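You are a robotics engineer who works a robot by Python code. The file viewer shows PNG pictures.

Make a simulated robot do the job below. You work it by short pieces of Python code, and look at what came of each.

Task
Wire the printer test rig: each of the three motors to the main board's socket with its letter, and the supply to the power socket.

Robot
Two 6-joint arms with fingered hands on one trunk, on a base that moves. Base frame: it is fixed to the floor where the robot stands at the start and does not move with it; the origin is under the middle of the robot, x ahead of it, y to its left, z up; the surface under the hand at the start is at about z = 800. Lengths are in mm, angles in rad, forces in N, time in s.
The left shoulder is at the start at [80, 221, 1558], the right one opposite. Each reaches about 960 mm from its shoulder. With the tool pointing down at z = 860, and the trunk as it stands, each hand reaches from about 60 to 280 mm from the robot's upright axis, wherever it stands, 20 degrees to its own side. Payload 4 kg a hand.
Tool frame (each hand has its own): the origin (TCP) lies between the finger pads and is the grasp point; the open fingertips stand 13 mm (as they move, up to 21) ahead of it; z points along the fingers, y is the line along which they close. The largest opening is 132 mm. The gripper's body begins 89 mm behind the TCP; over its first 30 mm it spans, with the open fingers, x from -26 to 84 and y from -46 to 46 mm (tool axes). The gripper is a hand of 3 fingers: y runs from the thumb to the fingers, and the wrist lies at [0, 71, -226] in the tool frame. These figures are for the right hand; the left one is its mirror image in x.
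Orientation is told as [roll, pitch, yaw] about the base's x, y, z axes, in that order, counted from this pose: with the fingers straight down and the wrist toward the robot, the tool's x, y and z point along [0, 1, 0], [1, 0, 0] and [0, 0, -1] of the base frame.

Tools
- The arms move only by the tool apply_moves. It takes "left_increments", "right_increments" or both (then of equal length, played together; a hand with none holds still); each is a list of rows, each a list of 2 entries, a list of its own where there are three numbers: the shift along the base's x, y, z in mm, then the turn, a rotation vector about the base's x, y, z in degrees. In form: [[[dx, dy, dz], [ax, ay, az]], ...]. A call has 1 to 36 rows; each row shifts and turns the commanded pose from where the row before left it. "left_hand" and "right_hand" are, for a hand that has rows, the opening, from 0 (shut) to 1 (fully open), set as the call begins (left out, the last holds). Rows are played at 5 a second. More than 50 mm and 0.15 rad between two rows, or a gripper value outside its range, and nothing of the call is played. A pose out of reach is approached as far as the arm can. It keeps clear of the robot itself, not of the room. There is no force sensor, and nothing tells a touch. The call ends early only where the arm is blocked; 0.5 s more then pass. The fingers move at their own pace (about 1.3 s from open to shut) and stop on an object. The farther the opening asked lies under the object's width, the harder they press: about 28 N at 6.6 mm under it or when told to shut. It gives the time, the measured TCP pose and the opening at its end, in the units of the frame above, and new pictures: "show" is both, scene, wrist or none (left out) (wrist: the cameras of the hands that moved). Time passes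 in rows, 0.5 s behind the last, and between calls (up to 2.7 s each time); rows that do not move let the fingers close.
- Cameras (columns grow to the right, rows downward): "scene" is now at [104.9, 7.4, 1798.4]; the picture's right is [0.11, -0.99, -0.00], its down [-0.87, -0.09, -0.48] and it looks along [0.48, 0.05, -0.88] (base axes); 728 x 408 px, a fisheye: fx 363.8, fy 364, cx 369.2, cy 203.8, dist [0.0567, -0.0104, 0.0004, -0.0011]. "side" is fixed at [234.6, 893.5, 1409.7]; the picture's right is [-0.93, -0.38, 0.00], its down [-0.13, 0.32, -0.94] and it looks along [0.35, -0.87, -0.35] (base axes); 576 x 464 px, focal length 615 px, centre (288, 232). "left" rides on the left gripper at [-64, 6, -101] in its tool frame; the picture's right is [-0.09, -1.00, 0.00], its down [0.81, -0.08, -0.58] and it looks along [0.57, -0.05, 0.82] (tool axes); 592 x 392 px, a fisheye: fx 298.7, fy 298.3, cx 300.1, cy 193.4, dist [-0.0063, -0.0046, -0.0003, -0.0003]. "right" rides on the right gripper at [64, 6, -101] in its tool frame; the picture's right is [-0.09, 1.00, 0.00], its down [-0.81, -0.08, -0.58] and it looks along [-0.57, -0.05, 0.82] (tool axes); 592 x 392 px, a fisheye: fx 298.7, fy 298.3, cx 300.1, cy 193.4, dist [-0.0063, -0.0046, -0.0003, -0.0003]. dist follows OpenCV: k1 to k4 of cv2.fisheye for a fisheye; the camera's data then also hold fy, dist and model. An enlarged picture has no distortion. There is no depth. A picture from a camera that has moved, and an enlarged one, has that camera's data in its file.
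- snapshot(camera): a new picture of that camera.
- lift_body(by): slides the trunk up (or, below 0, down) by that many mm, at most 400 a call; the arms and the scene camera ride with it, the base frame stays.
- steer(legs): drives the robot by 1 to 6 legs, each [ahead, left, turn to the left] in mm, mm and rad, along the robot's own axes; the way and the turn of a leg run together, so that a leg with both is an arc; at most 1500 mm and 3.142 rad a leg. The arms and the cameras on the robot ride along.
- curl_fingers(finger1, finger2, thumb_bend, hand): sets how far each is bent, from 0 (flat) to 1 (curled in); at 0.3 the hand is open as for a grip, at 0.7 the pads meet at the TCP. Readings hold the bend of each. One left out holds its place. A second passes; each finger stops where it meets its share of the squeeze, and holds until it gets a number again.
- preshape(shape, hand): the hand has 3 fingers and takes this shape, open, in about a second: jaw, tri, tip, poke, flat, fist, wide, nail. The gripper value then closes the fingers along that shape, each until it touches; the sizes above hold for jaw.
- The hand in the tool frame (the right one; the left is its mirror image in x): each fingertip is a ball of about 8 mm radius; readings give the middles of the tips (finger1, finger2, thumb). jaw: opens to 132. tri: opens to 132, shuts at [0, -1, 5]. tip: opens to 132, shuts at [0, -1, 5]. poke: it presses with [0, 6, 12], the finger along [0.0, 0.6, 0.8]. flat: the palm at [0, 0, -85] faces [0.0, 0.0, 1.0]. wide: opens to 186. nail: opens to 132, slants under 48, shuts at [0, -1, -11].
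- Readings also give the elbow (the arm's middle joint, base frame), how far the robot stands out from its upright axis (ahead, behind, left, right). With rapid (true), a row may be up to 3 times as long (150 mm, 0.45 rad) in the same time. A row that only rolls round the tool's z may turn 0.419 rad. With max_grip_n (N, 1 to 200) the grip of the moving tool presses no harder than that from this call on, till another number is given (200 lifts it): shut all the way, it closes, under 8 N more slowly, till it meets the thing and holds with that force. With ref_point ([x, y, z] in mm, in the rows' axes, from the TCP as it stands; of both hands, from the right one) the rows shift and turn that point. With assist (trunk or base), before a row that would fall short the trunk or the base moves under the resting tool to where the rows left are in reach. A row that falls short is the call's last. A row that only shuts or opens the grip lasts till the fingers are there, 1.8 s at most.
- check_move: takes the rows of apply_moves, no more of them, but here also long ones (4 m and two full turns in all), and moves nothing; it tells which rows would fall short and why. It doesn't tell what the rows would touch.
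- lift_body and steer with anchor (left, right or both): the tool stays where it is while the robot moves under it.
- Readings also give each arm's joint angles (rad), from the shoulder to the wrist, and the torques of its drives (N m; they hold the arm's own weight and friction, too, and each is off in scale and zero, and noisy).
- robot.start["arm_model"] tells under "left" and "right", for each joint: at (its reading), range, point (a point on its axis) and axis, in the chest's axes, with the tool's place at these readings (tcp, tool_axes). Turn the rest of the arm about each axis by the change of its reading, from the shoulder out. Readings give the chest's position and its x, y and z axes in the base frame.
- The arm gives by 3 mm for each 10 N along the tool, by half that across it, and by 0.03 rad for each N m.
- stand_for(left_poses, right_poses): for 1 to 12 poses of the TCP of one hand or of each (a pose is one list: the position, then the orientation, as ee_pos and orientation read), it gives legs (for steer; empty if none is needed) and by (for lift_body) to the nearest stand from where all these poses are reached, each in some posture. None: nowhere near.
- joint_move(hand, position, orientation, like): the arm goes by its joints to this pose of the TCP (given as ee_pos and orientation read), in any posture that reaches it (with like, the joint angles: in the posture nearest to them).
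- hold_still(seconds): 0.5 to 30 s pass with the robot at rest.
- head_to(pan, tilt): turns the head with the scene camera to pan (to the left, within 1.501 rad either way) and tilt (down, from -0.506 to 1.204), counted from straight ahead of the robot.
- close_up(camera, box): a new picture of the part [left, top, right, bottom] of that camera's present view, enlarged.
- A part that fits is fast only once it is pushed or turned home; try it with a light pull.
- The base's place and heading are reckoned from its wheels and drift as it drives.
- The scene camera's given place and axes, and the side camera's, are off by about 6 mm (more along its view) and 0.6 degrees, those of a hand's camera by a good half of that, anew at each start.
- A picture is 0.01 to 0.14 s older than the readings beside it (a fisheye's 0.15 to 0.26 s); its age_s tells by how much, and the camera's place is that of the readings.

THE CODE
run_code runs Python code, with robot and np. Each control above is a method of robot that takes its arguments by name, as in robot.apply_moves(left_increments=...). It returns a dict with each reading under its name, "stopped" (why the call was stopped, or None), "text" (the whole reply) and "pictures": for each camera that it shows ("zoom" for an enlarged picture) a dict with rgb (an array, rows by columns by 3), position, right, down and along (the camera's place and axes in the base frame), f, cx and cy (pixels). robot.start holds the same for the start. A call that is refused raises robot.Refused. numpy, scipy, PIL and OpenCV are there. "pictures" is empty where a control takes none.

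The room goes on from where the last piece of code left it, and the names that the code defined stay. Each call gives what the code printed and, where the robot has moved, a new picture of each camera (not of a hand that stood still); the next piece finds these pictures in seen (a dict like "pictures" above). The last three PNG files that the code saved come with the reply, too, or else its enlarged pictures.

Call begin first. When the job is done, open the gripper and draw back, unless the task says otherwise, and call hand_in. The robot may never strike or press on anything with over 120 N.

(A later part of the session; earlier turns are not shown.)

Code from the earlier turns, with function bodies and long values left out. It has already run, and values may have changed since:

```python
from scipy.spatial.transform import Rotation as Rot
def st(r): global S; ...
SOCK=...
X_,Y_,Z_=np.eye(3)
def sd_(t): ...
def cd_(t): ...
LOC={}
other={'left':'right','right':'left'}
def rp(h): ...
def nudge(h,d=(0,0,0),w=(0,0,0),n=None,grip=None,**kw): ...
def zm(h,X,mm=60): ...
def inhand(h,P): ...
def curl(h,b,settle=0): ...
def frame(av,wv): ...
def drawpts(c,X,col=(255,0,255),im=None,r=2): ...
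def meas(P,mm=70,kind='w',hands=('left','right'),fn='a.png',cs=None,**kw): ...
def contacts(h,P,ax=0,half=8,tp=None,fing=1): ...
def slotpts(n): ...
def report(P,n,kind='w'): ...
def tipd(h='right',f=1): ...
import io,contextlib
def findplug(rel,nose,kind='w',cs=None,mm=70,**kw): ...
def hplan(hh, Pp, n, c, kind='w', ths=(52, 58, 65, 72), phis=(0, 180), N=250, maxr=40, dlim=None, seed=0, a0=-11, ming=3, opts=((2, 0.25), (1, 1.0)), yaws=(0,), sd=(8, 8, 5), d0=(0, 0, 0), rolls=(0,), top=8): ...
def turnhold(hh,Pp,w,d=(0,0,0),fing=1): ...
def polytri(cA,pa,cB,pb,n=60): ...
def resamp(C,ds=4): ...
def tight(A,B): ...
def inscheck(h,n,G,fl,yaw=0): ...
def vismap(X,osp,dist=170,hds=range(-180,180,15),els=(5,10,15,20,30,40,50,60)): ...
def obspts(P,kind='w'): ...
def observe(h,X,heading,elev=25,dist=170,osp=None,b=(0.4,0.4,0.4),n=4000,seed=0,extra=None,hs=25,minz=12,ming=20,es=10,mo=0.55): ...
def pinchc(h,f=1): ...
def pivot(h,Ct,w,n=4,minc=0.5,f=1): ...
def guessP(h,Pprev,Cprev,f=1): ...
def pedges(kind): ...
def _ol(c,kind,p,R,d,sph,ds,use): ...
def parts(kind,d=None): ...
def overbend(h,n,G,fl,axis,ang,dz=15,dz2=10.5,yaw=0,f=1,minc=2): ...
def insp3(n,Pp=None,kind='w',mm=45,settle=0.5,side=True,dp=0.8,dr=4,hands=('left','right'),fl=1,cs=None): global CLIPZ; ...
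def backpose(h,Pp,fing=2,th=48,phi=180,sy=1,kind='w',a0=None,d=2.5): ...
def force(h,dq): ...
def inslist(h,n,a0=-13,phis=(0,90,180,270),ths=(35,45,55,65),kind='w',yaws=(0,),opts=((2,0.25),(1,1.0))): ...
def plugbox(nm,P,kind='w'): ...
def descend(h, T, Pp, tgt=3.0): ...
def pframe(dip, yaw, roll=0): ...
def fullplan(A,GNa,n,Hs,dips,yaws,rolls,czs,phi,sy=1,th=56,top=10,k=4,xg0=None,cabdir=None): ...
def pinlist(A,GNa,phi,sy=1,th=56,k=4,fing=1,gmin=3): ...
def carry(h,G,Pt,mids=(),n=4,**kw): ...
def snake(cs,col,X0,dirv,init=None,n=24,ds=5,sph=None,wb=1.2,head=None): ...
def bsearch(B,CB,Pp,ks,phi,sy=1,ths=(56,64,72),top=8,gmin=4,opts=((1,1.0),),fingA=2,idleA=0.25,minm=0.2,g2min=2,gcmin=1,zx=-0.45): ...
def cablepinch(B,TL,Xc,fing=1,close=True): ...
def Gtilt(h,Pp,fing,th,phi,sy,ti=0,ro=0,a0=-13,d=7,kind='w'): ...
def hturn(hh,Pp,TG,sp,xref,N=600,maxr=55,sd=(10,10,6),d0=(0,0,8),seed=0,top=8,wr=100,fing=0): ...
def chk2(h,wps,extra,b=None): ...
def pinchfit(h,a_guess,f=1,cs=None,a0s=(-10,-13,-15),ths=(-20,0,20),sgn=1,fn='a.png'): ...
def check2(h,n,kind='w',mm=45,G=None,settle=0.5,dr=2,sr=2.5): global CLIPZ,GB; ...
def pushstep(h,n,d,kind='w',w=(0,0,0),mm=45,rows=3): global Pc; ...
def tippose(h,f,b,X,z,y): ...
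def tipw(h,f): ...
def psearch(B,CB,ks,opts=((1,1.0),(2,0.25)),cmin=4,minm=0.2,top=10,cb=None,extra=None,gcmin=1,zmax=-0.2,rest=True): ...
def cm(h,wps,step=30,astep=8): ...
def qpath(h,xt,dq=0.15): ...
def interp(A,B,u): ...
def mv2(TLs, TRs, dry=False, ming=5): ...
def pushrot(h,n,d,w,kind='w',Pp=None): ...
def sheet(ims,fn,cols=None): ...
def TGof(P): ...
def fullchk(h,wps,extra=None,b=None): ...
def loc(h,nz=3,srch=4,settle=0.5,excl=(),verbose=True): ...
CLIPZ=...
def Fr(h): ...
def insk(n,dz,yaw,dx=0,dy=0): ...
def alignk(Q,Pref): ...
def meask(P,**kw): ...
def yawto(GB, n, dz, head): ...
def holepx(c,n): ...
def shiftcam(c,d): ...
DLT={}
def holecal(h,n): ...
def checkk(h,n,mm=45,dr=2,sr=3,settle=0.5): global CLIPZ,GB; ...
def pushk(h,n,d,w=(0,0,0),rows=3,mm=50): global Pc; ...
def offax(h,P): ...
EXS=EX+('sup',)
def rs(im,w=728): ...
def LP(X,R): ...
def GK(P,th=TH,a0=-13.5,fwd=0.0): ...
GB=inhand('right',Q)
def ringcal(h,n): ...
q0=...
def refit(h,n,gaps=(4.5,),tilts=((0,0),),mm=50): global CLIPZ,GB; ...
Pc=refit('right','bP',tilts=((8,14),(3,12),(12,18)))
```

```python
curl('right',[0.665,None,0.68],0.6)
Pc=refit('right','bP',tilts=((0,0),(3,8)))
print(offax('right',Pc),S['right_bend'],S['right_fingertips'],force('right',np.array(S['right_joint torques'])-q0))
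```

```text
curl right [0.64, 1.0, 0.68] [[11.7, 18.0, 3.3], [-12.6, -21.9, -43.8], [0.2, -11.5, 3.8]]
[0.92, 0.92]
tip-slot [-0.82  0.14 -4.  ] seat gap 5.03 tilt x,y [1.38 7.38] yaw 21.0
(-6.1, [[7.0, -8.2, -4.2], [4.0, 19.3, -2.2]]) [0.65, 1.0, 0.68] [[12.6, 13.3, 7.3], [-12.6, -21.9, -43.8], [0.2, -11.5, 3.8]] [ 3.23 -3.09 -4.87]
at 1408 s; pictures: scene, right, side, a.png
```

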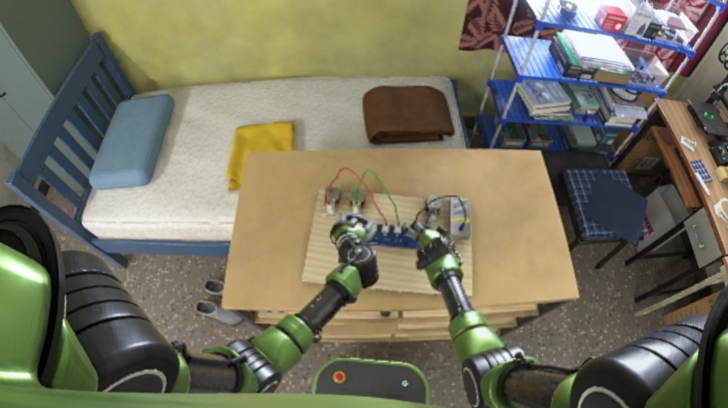

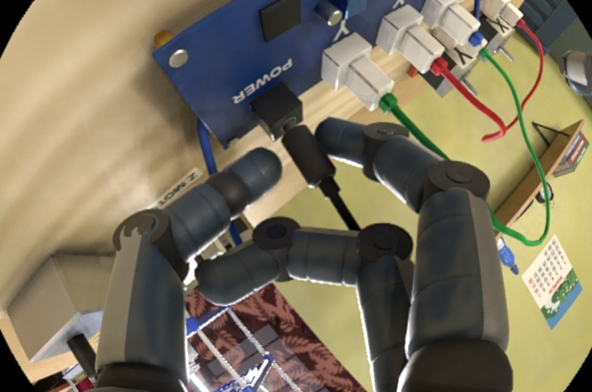

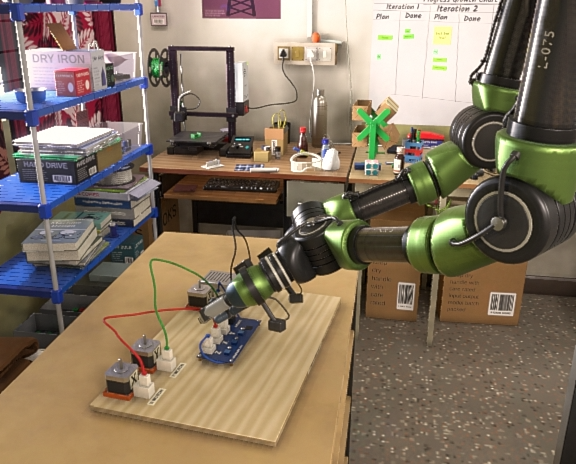

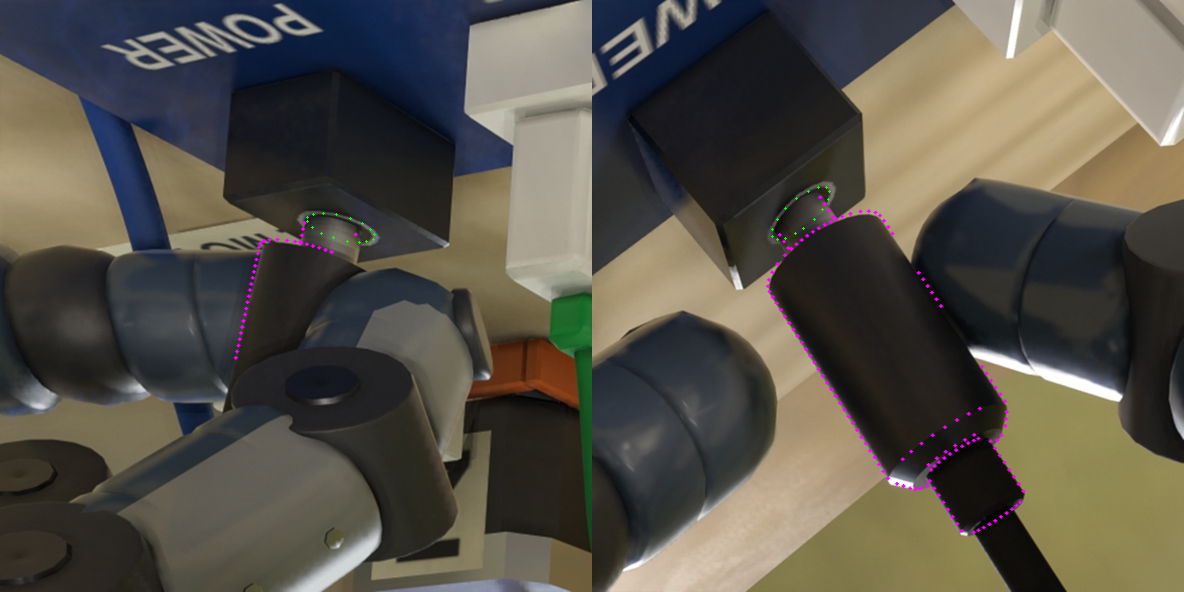

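```python
wv=np.array([cd_(21),sd_(21),0]); tv=np.array([sd_(21),-cd_(21),0])
nudge('right',-5.0*tv+Z_*2+0.5*wv,n=3)
nudge('right',-2.0*tv+Z_*6-2.5*wv,n=4)
Pc=refit('right','bP',tilts=((0,0),(2,6)))
print(offax('right',Pc),S['right_bend'],S['right_fingertips'],force('right',np.array(S['right_joint torques'])-q0))
```

```text
[0.93, 0.93]
tip-slot [-0.33 -0.12 -3.55] seat gap 5.51 tilt x,y [4.49 1.77] yaw 21.0
(-3.35, [[4.7, -14.5, -16.2], [2.0, 14.5, -8.9]]) [0.66, 1.0, 0.68] [[12.9, 14.2, 5.5], [-12.6, -21.9, -43.8], [0.0, -13.3, 3.4]] [-1.32  0.14  2.21]
at 1411 s; pictures: scene, right, side, a.png
```

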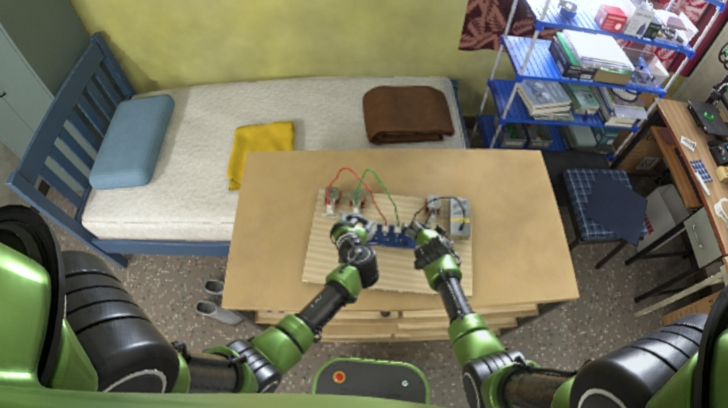

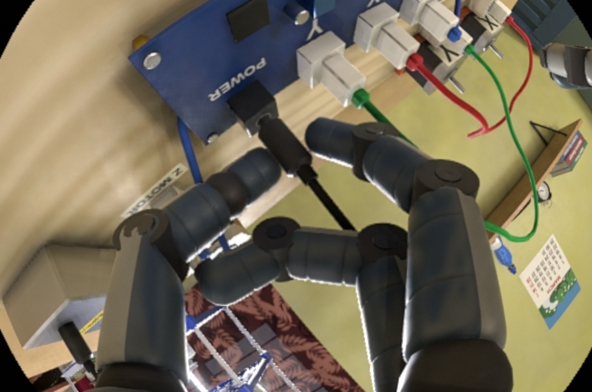

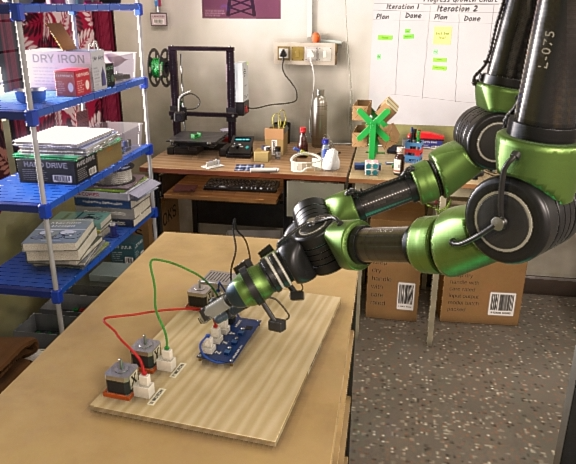

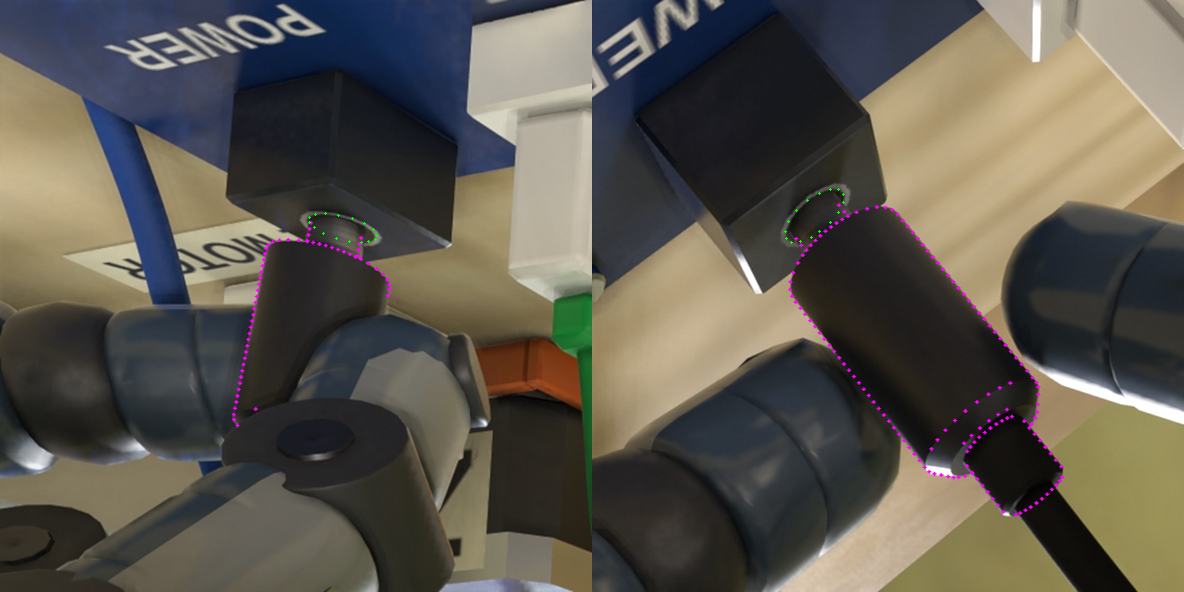

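```python
ct=contacts('right',Pc,ax=1,half=5.5); print(ct)
# wanted: first touch at w=+0.4, mean height a=-13.5, both tips touching together
cw=ct[:,0].mean(); ca=ct[:,2].mean(); p,R=rp('right'); u=R[:,1]@Pc[1]; print('tool y in plug',u)
d=Pc[1]@np.array([0.4-cw,0,-13.0-ca]); print(d)
nudge('right',d,n=3)
Pc=refit('right','bP',tilts=((4,2),)); print(contacts('right',Pc,ax=1,half=5.5)); print(offax('right',Pc))
```

```text
[[  3.91 -12.8  -15.09  12.01]
 [  2.82  13.8   -8.75 -12.56]]
tool y in plug [ 0.3  -0.78 -0.55]
[-2.85 -1.09  0.83]
[0.91]
tip-slot [-0.19  0.   -3.61] seat gap 5.45 tilt x,y [5.26 0.62] yaw 21.0
[[  0.58 -12.8  -16.76  12.46]
 [ -0.67  13.8   -9.71 -12.31]]
(-0.3, [[1.0, -14.8, -18.7], [-0.3, 13.1, -10.0]])
at 1413 s; pictures: scene, right, side, a.png
```

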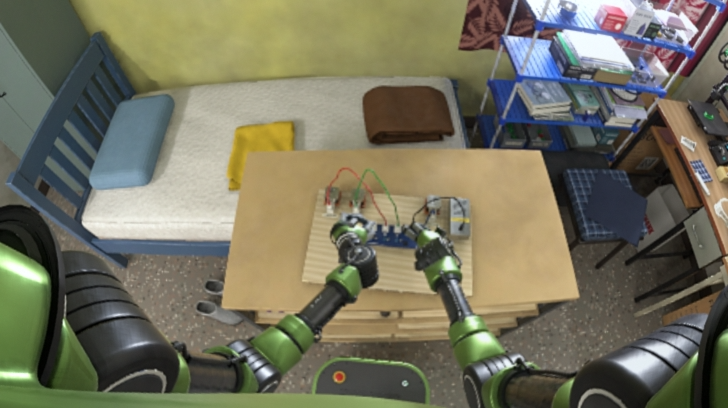

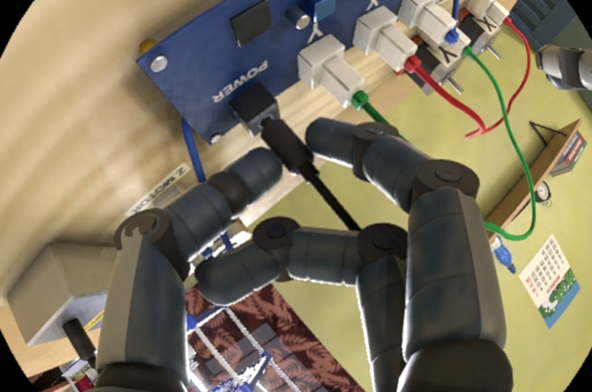

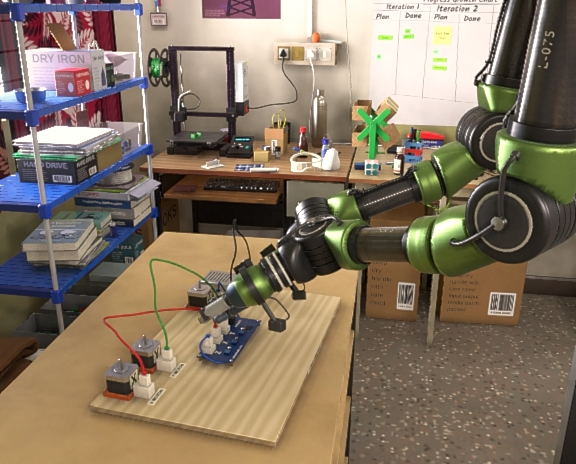

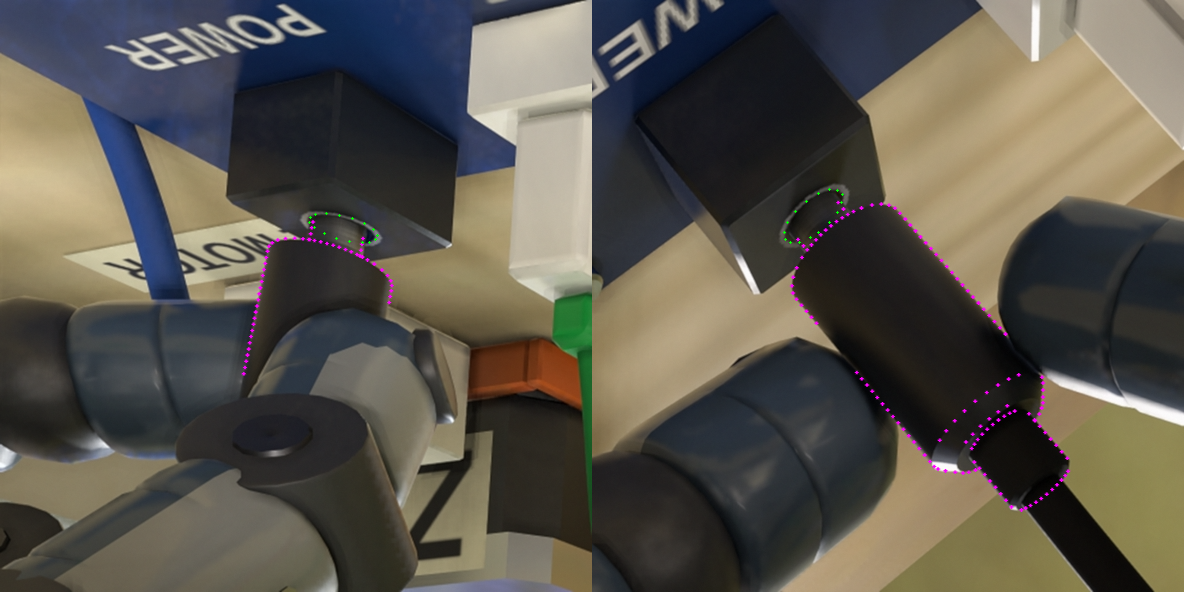

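```python
def rotabout(h,X,w,d=(0,0,0),n=4):
    p,R=rp(h); Rw=Rot.from_rotvec(np.array(w,float),degrees=True).as_matrix(); return nudge(h,X+Rw@(p-X)-p+np.array(d,float),w,n=n)
Xp=Pc[0]-13.2*Pc[1][:,2]
rotabout('right',Xp,-6*np.array([cd_(35),sd_(35),0]),d=0.6*wv+0.4*tv)
Pc=refit('right','bP',tilts=((5,1),)); print(contacts('right',Pc,ax=1,half=5.5)); print(offax('right',Pc))
```

```text
[0.91]
tip-slot [-0.09 -0.07 -3.58] seat gap 5.48 tilt x,y [5.28 0.44] yaw 21.0
[[  2.24 -12.8  -14.65  13.35]
 [  1.59  13.8  -10.59 -10.72]]
(-1.59, [[2.3, -14.2, -15.9], [0.8, 15.1, -10.1]])
at 1415 s; pictures: scene, right, side, a.png
```

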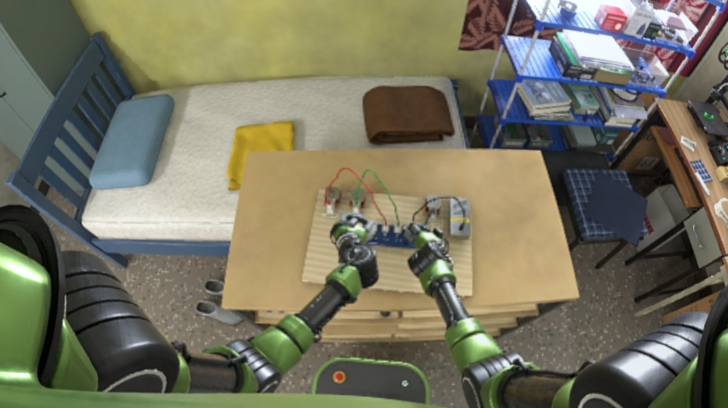

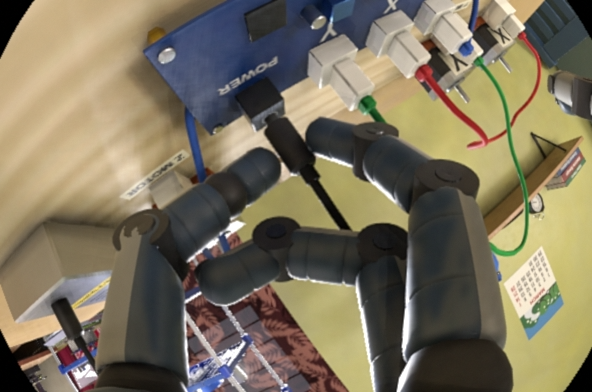

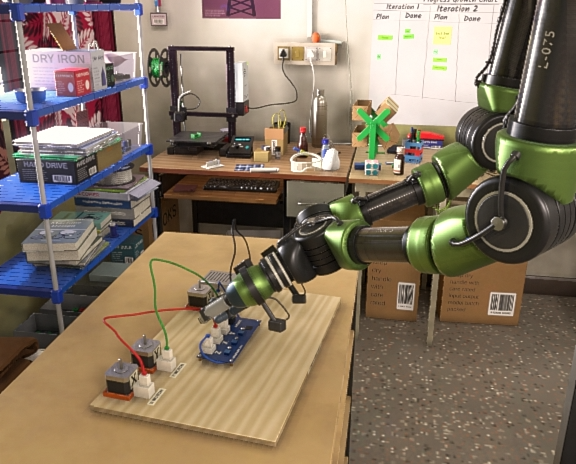

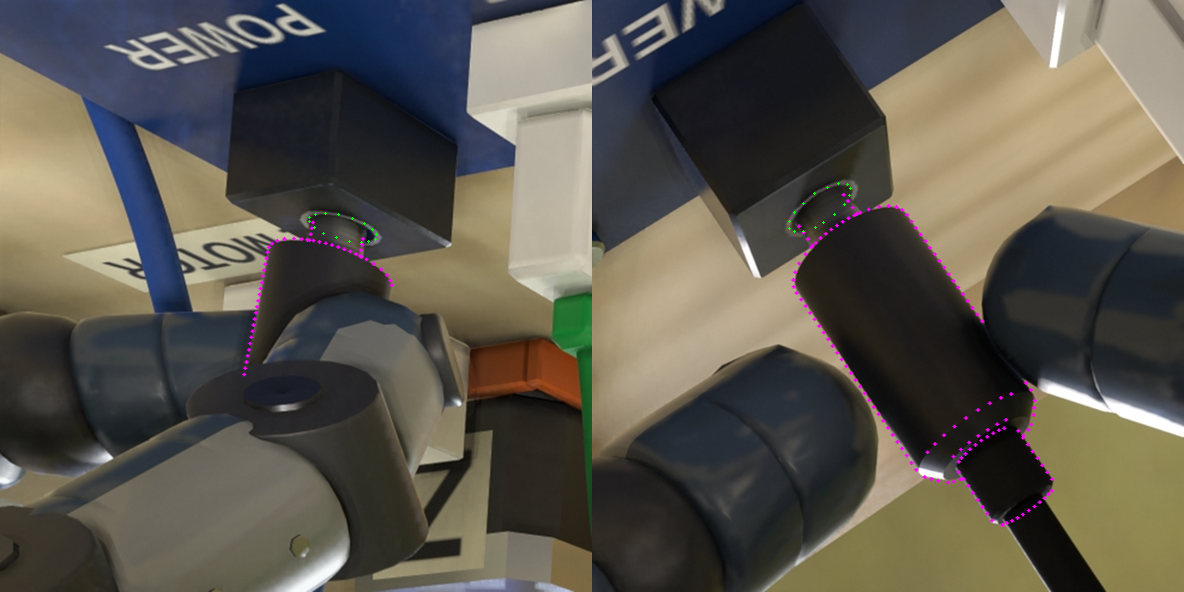

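```python
nudge('right',Pc[1]@np.array([-1.2,0,-1.2]),n=2)
Pc=refit('right','bP',tilts=((5,1),)); ct=contacts('right',Pc,ax=1,half=5.5); print(ct)
q0=np.array(S['right_joint torques'])
if -0.2<ct[:,0].mean()<1.3:
    curl('right',[0.76,None,0.70],0.7)
    Pc=refit('right','bP',tilts=((5,1),(8,0)))
    print(offax('right',Pc),S['right_bend'],tipd('right',0),force('right',np.array(S['right_joint torques'])-q0))
```

```text
[0.92]
tip-slot [-0.19  0.05 -3.53] seat gap 5.53 tilt x,y [5.4  0.62] yaw 21.0
[[  1.56 -12.8  -16.23  13.58]
 [  0.9   13.8  -12.19 -10.49]]
curl right [0.69, 1.0, 0.7] [[11.7, 10.6, 3.6], [-12.6, -21.9, -43.8], [0.2, -9.6, 2.8]]
[0.92, 0.91]
tip-slot [-0.05  0.11 -3.32] seat gap 5.69 tilt x,y [6.48 4.37] yaw 20.9
(-0.72, [[0.4, -11.5, -14.8], [1.0, 11.9, -13.7]]) [0.69, 1.0, 0.7] 23.3 [-1.4   0.09  1.89]
at 1418 s; pictures: scene, right, side, a.png
```

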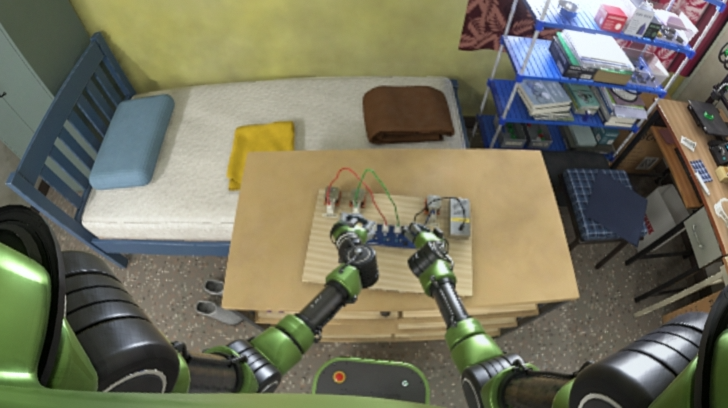

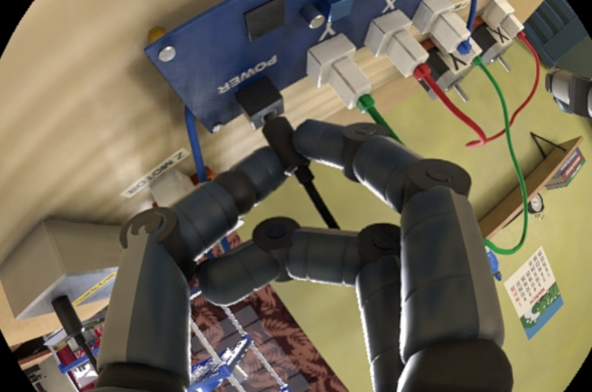

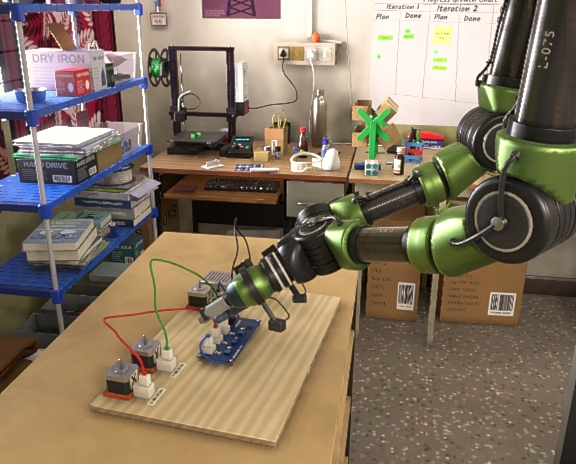

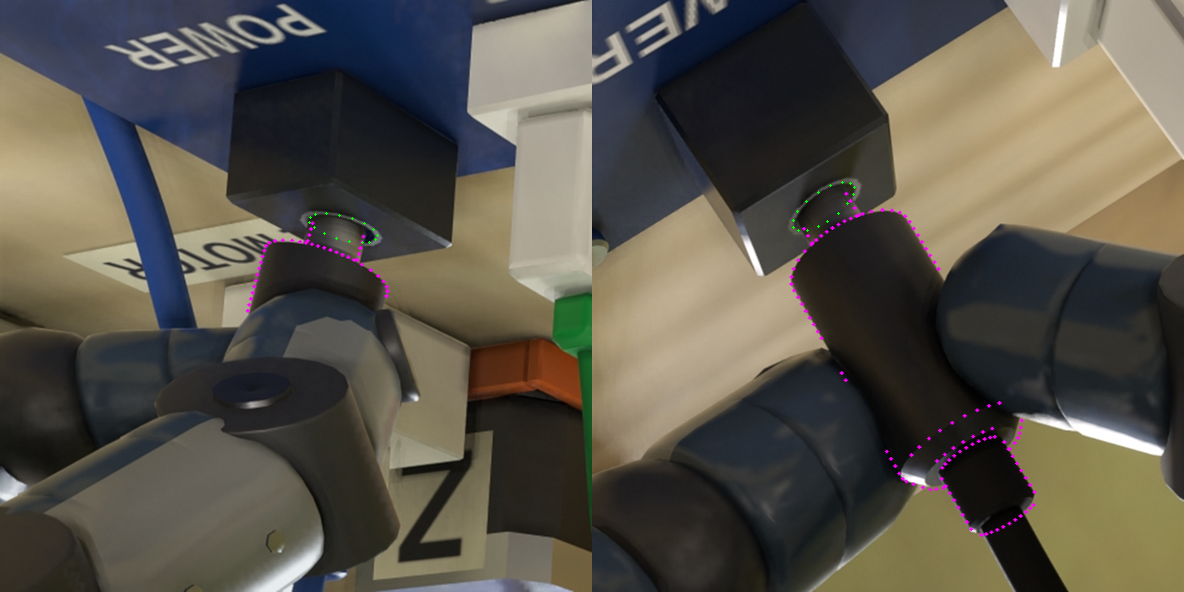

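```python
pushk('right','bP',(2.3,0.7,-2.0)); print(offax('right',Pc),S['right_bend'])
```

```text
multifit [np.float32(0.92), np.float32(0.92), np.float32(0.92), np.float32(0.92), np.float32(0.92), np.float32(0.92)] p [ -0.43 -75.11 840.46] w [0.761, 0.64, 0.106] a [0.018, 0.142, -0.99] spread [0.01 0.04 0.01]
tip-slot [-0.25  0.13 -3.61] seat gap 5.39 tilt x,y [1.05 8.13] yaw 21.6
in hand [-0.41  1.01  0.61] [ 5.45 -3.9  -0.19] [8, 5]
F [ 0.55  1.34 -5.46] [12.1, 7.4, 2.5] [0.2, -12.6, 6.8] 23.7
(-0.29, [[-1.9, -11.1, -13.6], [2.7, 12.1, -11.7]]) [0.71, 1.0, 0.69]
at 1420 s; pictures: scene, side, a.png
```

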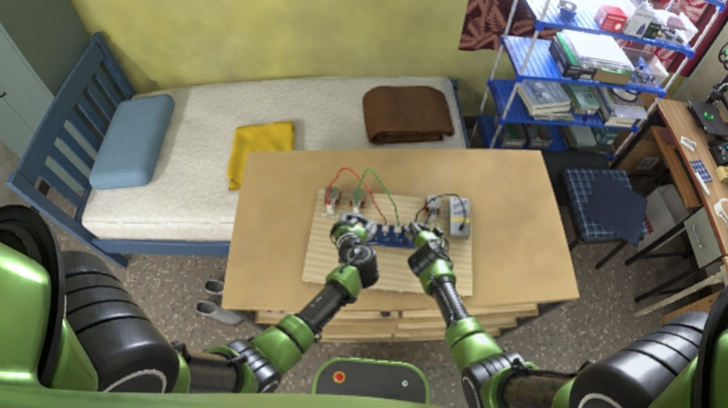

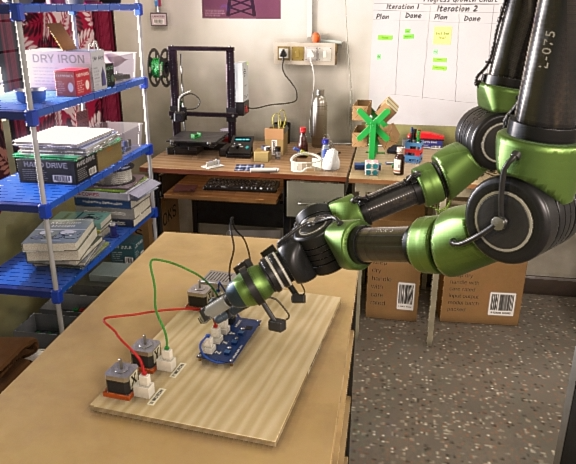

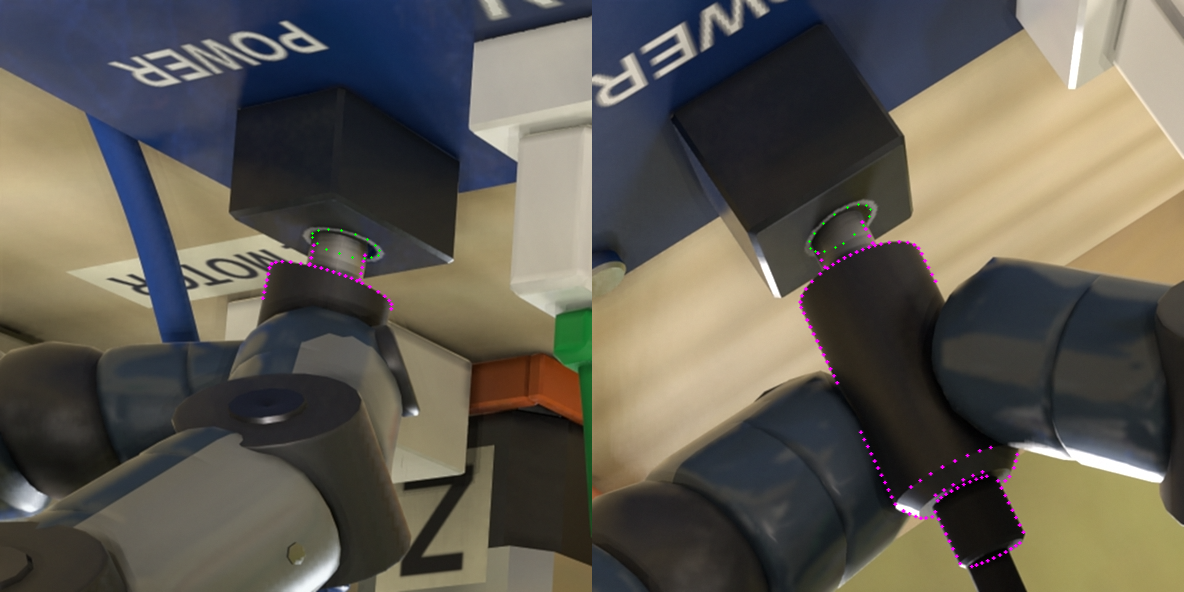

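```python
pushk('right','bP',(0.3,2.4,-1.0)); print(offax('right',Pc),S['right_bend'])
```

```text
multifit [np.float32(0.9), np.float32(0.9), np.float32(0.9), np.float32(0.9), np.float32(0.9), np.float32(0.9)] p [ -0.24 -74.03 840.3 ] w [0.942, 0.33, -0.065] a [-0.086, 0.049, -0.995] spread [0.03 0.01 0.03]
tip-slot [-1.01  0.38 -3.82] seat gap 5.24 tilt x,y [-4.94  2.83] yaw 22.0
in hand [ 0.5   1.04 -0.79] [-2.67 -7.53  0.18] [9, 5]
F [-0.79  1.15 -3.47] [12.7, 8.2, 1.6] [-0.5, -12.3, 4.7] 24.6
(2.72, [[-4.7, -12.2, -13.8], [-0.9, 11.4, -11.8]]) [0.71, 1.0, 0.68]
at 1423 s; pictures: scene, side, a.png
```

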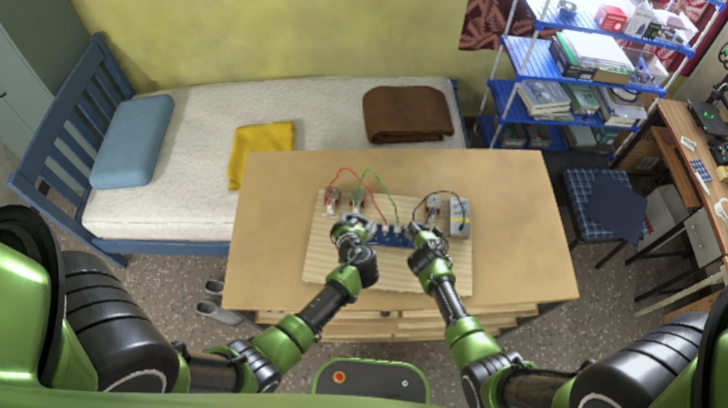

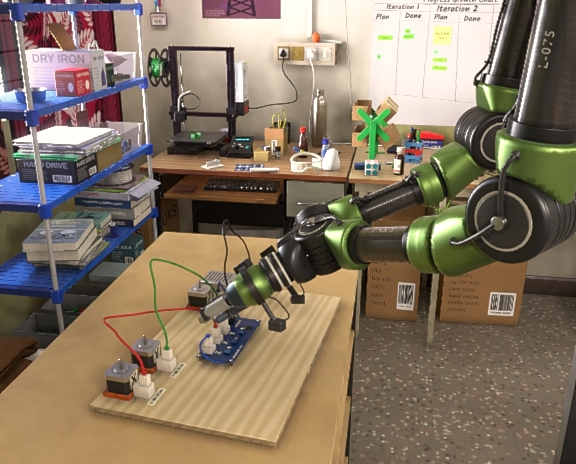

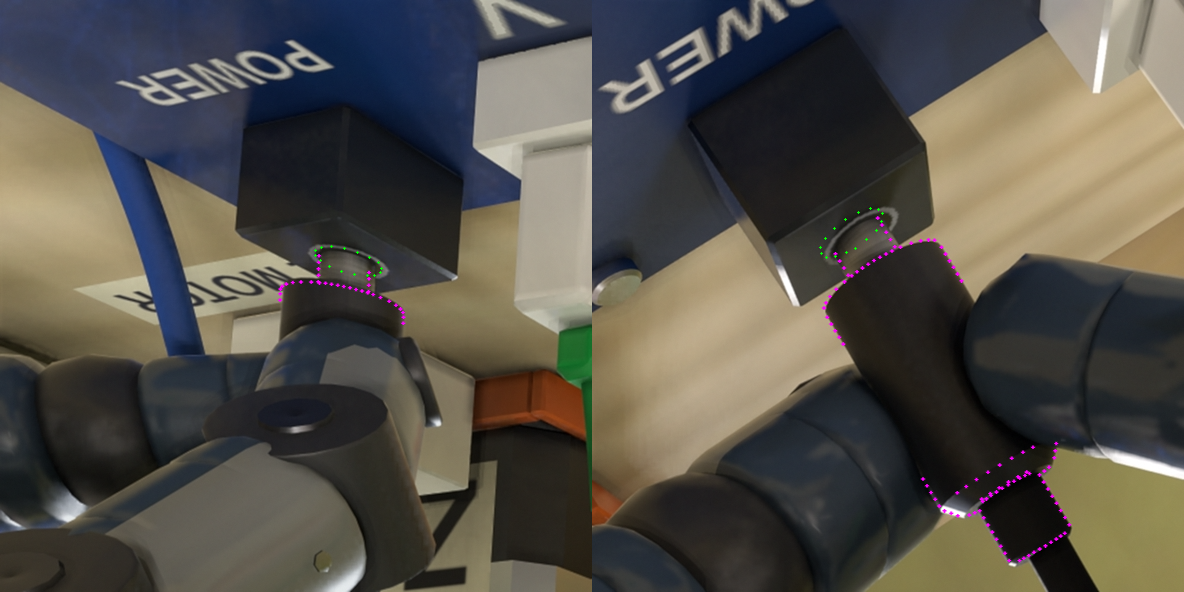

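```python
ringcal('left','bP'); ringcal('right','bP')
Pc=refit('right','bP',tilts=((0,2),(-4,3)),mm=60)
print(offax('right',Pc),S['right_bend'],S['right_fingertips'],tipd('right',0),force('right',np.array(S['right_joint torques'])-q0),[len(LOC[k]['ob']) for k in LOC])
```

```text
left (np.float32(87.589424), np.float64(6.0), np.float64(2.5)) [-0.44 -0.3  -0.09]
right (np.float32(80.214195), np.float64(0.5), np.float64(0.5)) [-0.02 -0.01 -0.05]
[0.91, 0.91]
tip-slot [-0.55 -0.14 -4.5 ] seat gap 4.59 tilt x,y [-2.26  1.54] yaw 21.9
(0.18, [[-1.3, -11.1, -13.8], [1.0, 12.2, -11.8]]) [0.7, 1.0, 0.7] [[12.3, 9.3, 3.2], [-12.6, -21.9, -43.8], [-0.1, -10.9, 4.6]] 23.7 [-1.62  3.35 -2.24] [8, 5]
at 1423 s; pictures: scene, side, a.png
```

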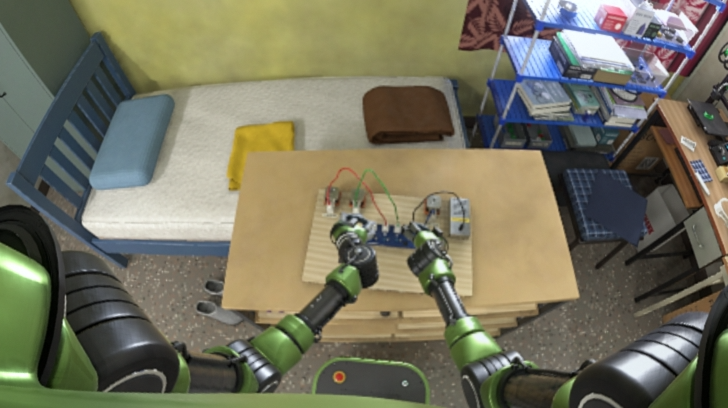

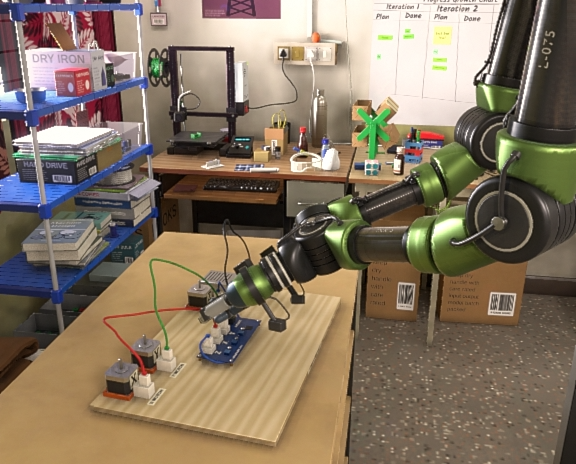

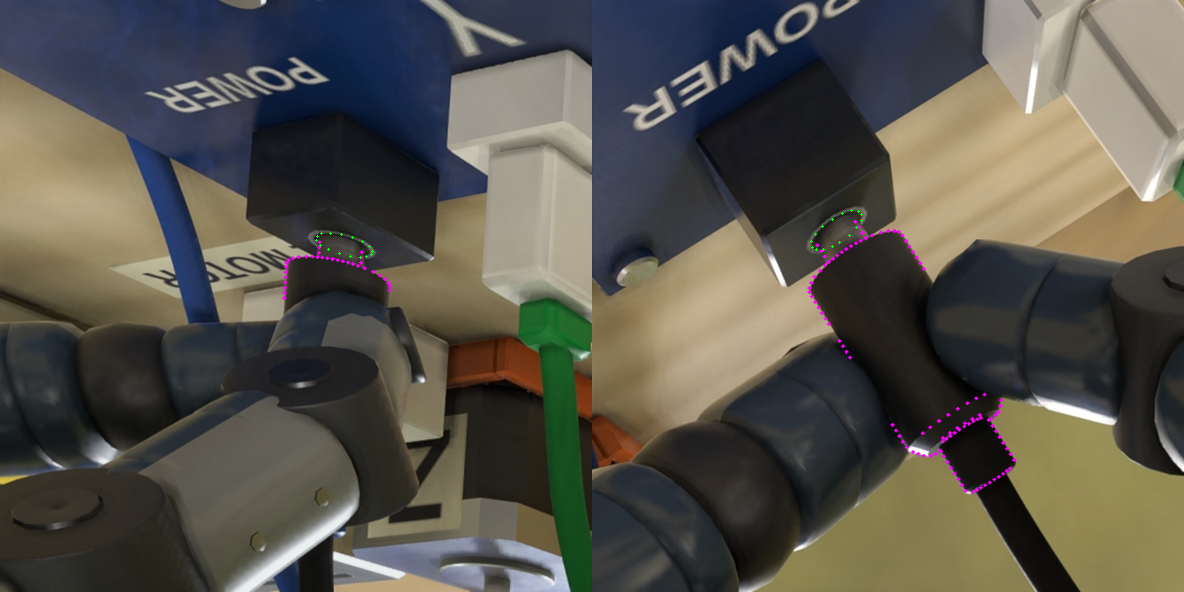

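```python
def push2(d,rows=3):
    global Pc
    nudge('right',d,n=rows); a=Pc[1][:,2]; g=Pc[0][2]-SOCK['bP'][2]
    Pc=refit('right','bP',gaps=(max(g-1.5,0),),tilts=((np.degrees(a[0]),np.degrees(a[1])),(0,0)),mm=60)
    print(offax('right',Pc),S['right_bend'],S['right_fingertips'][0],S['right_fingertips'][2],tipd('right',0),'F',force('right',np.array(S['right_joint torques'])-q0),[len(LOC[k]['ob']) for k in LOC])
push2((-0.3,-0.2,-3.0))
```

```text
[0.89, 0.89]
tip-slot [-0.62  0.02 -4.61] seat gap 4.48 tilt x,y [-2.75 -0.62] yaw 22.0
(-0.47, [[-1.1, -11.4, -13.8], [2.0, 10.9, -11.4]]) [0.7, 1.0, 0.7] [11.9, 10.6, 3.1] [-0.2, -8.5, 5.1] 22.7 F [-0.54  3.4  -7.02] [8, 4]
at 1424 s; pictures: scene, side, a.png
```

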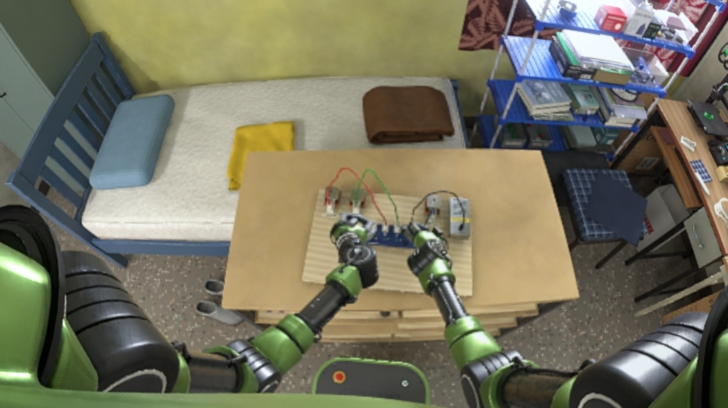

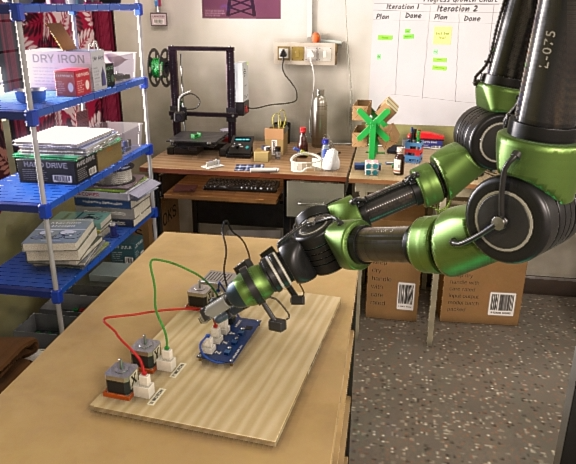

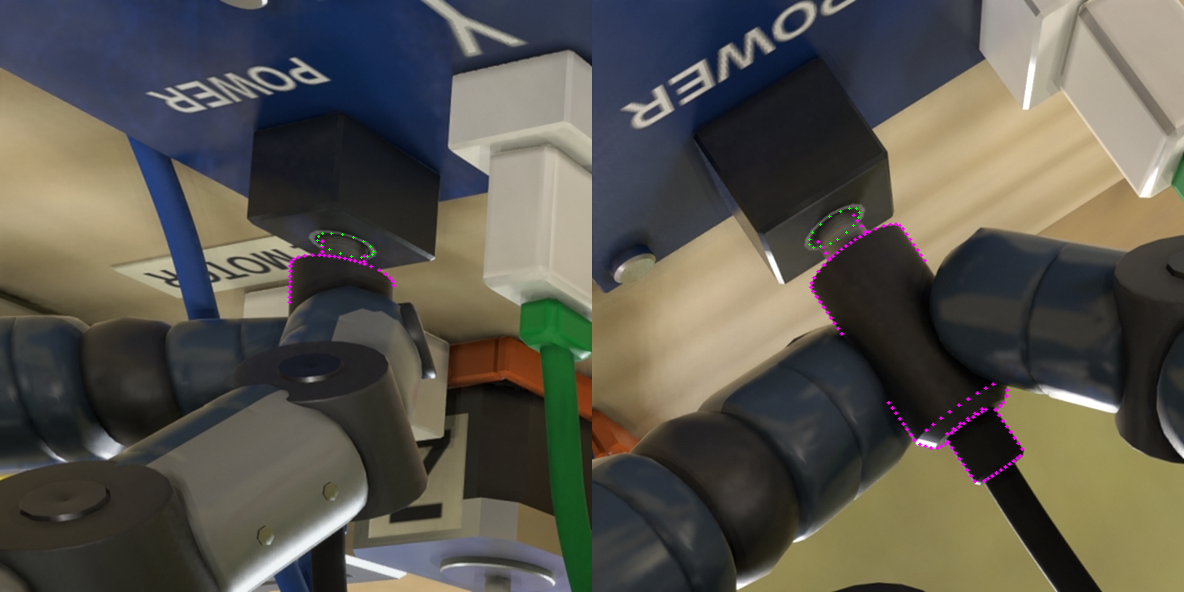

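```python
push2((-0.6,-1.4,-3.5))
```

```text
[0.89, 0.89]
tip-slot [-0.74 -0.07 -8.08] seat gap 0.98 tilt x,y [-3.37  4.46] yaw 21.8
(-0.87, [[-1.9, -11.9, -13.0], [3.3, 10.1, -11.2]]) [0.71, 1.0, 0.7] [11.8, 8.2, 2.1] [0.5, -10.5, 6.5] 22.3 F [  2.98   1.81 -11.13] [8, 6]
at 1426 s; pictures: scene, right, side, a.png
```

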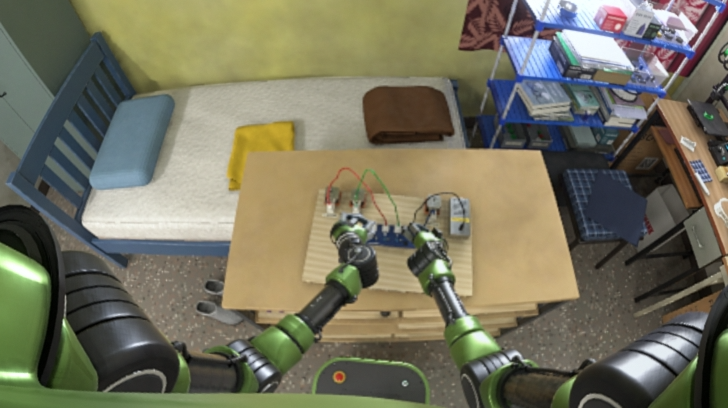

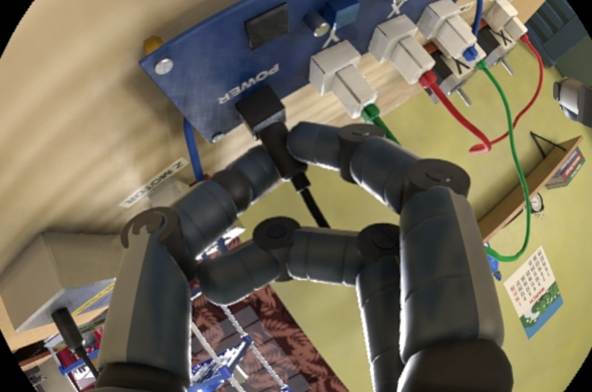

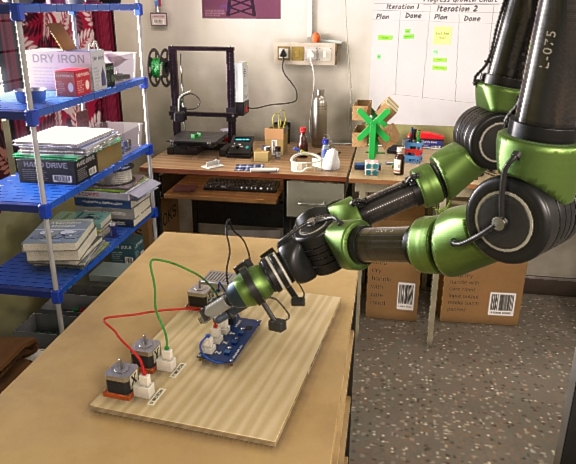

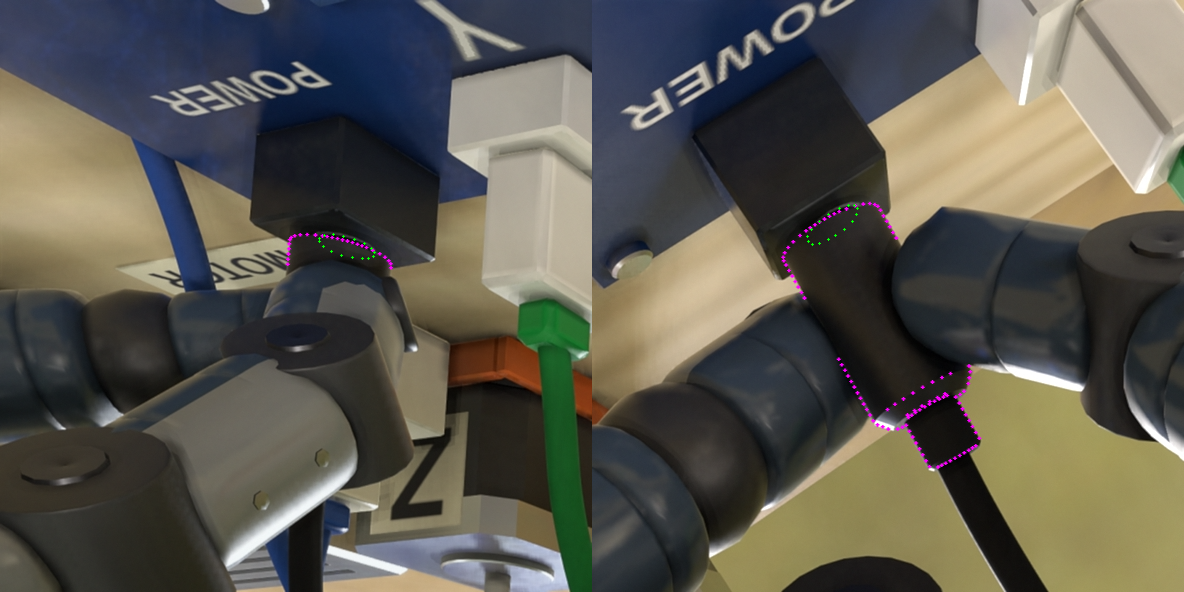

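```python
push2((-1.1,1.3,-2.2))
```

```text
[0.88, 0.88]
tip-slot [-0.3  -0.27 -8.77] seat gap 0.33 tilt x,y [ 0.45 -0.15] yaw 21.8
(-0.93, [[-0.8, -10.5, -12.4], [2.7, 10.7, -10.0]]) [0.7, 1.0, 0.7] [12.1, 9.3, 3.0] [0.3, -8.5, 5.2] 21.5 F [-0.2   2.99 -8.28] [8, 6]
at 1428 s; pictures: scene, side, a.png
```

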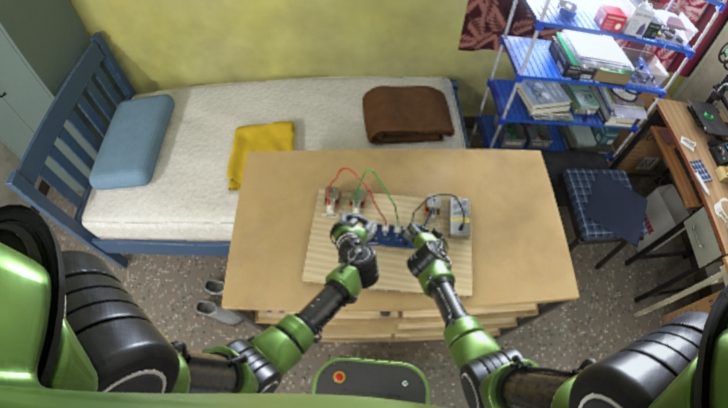

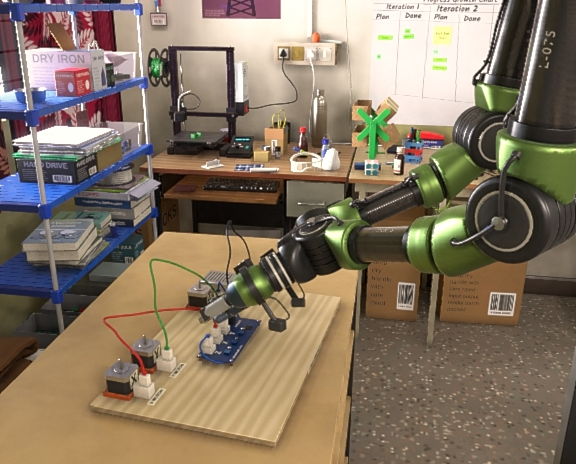

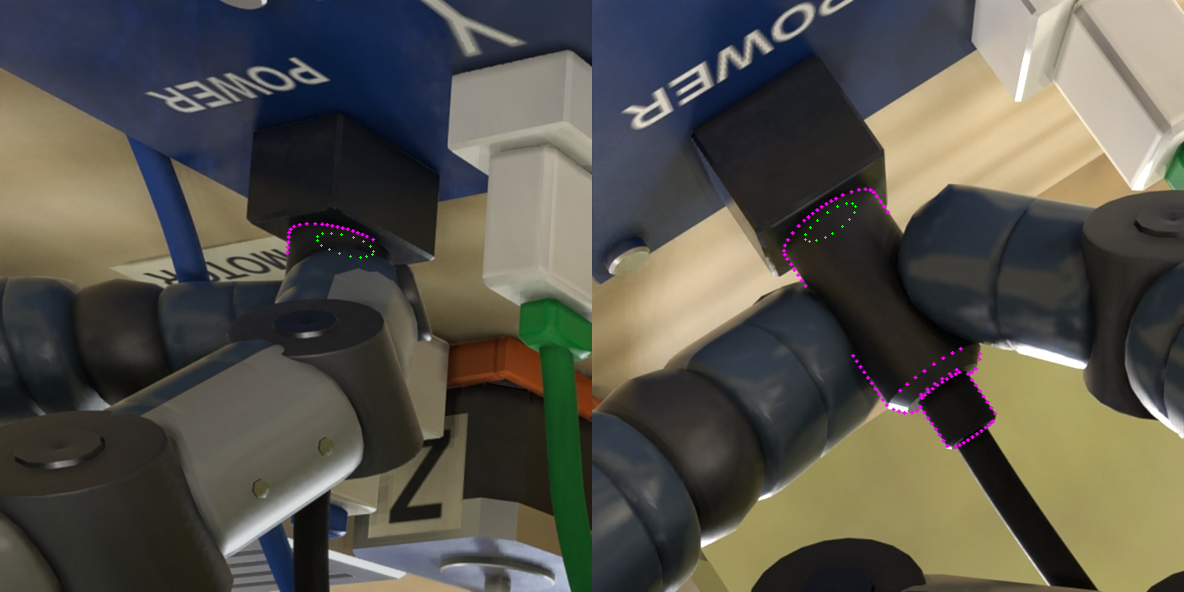

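```python
push2((0.1,-0.6,-3.0))
```

```text
[0.87, 0.87]
tip-slot [-0.66 -0.17 -9.56] seat gap -0.46 tilt x,y [-1.24 -0.77] yaw 21.8
(-0.57, [[-0.3, -11.9, -12.7], [1.4, 11.2, -10.2]]) [0.69, 1.0, 0.7] [12.4, 11.6, 3.3] [0.2, -8.4, 3.9] 23.4 F [-4.1   4.37 -8.77] [8, 5]
at 1429 s; pictures: scene, side, a.png
```

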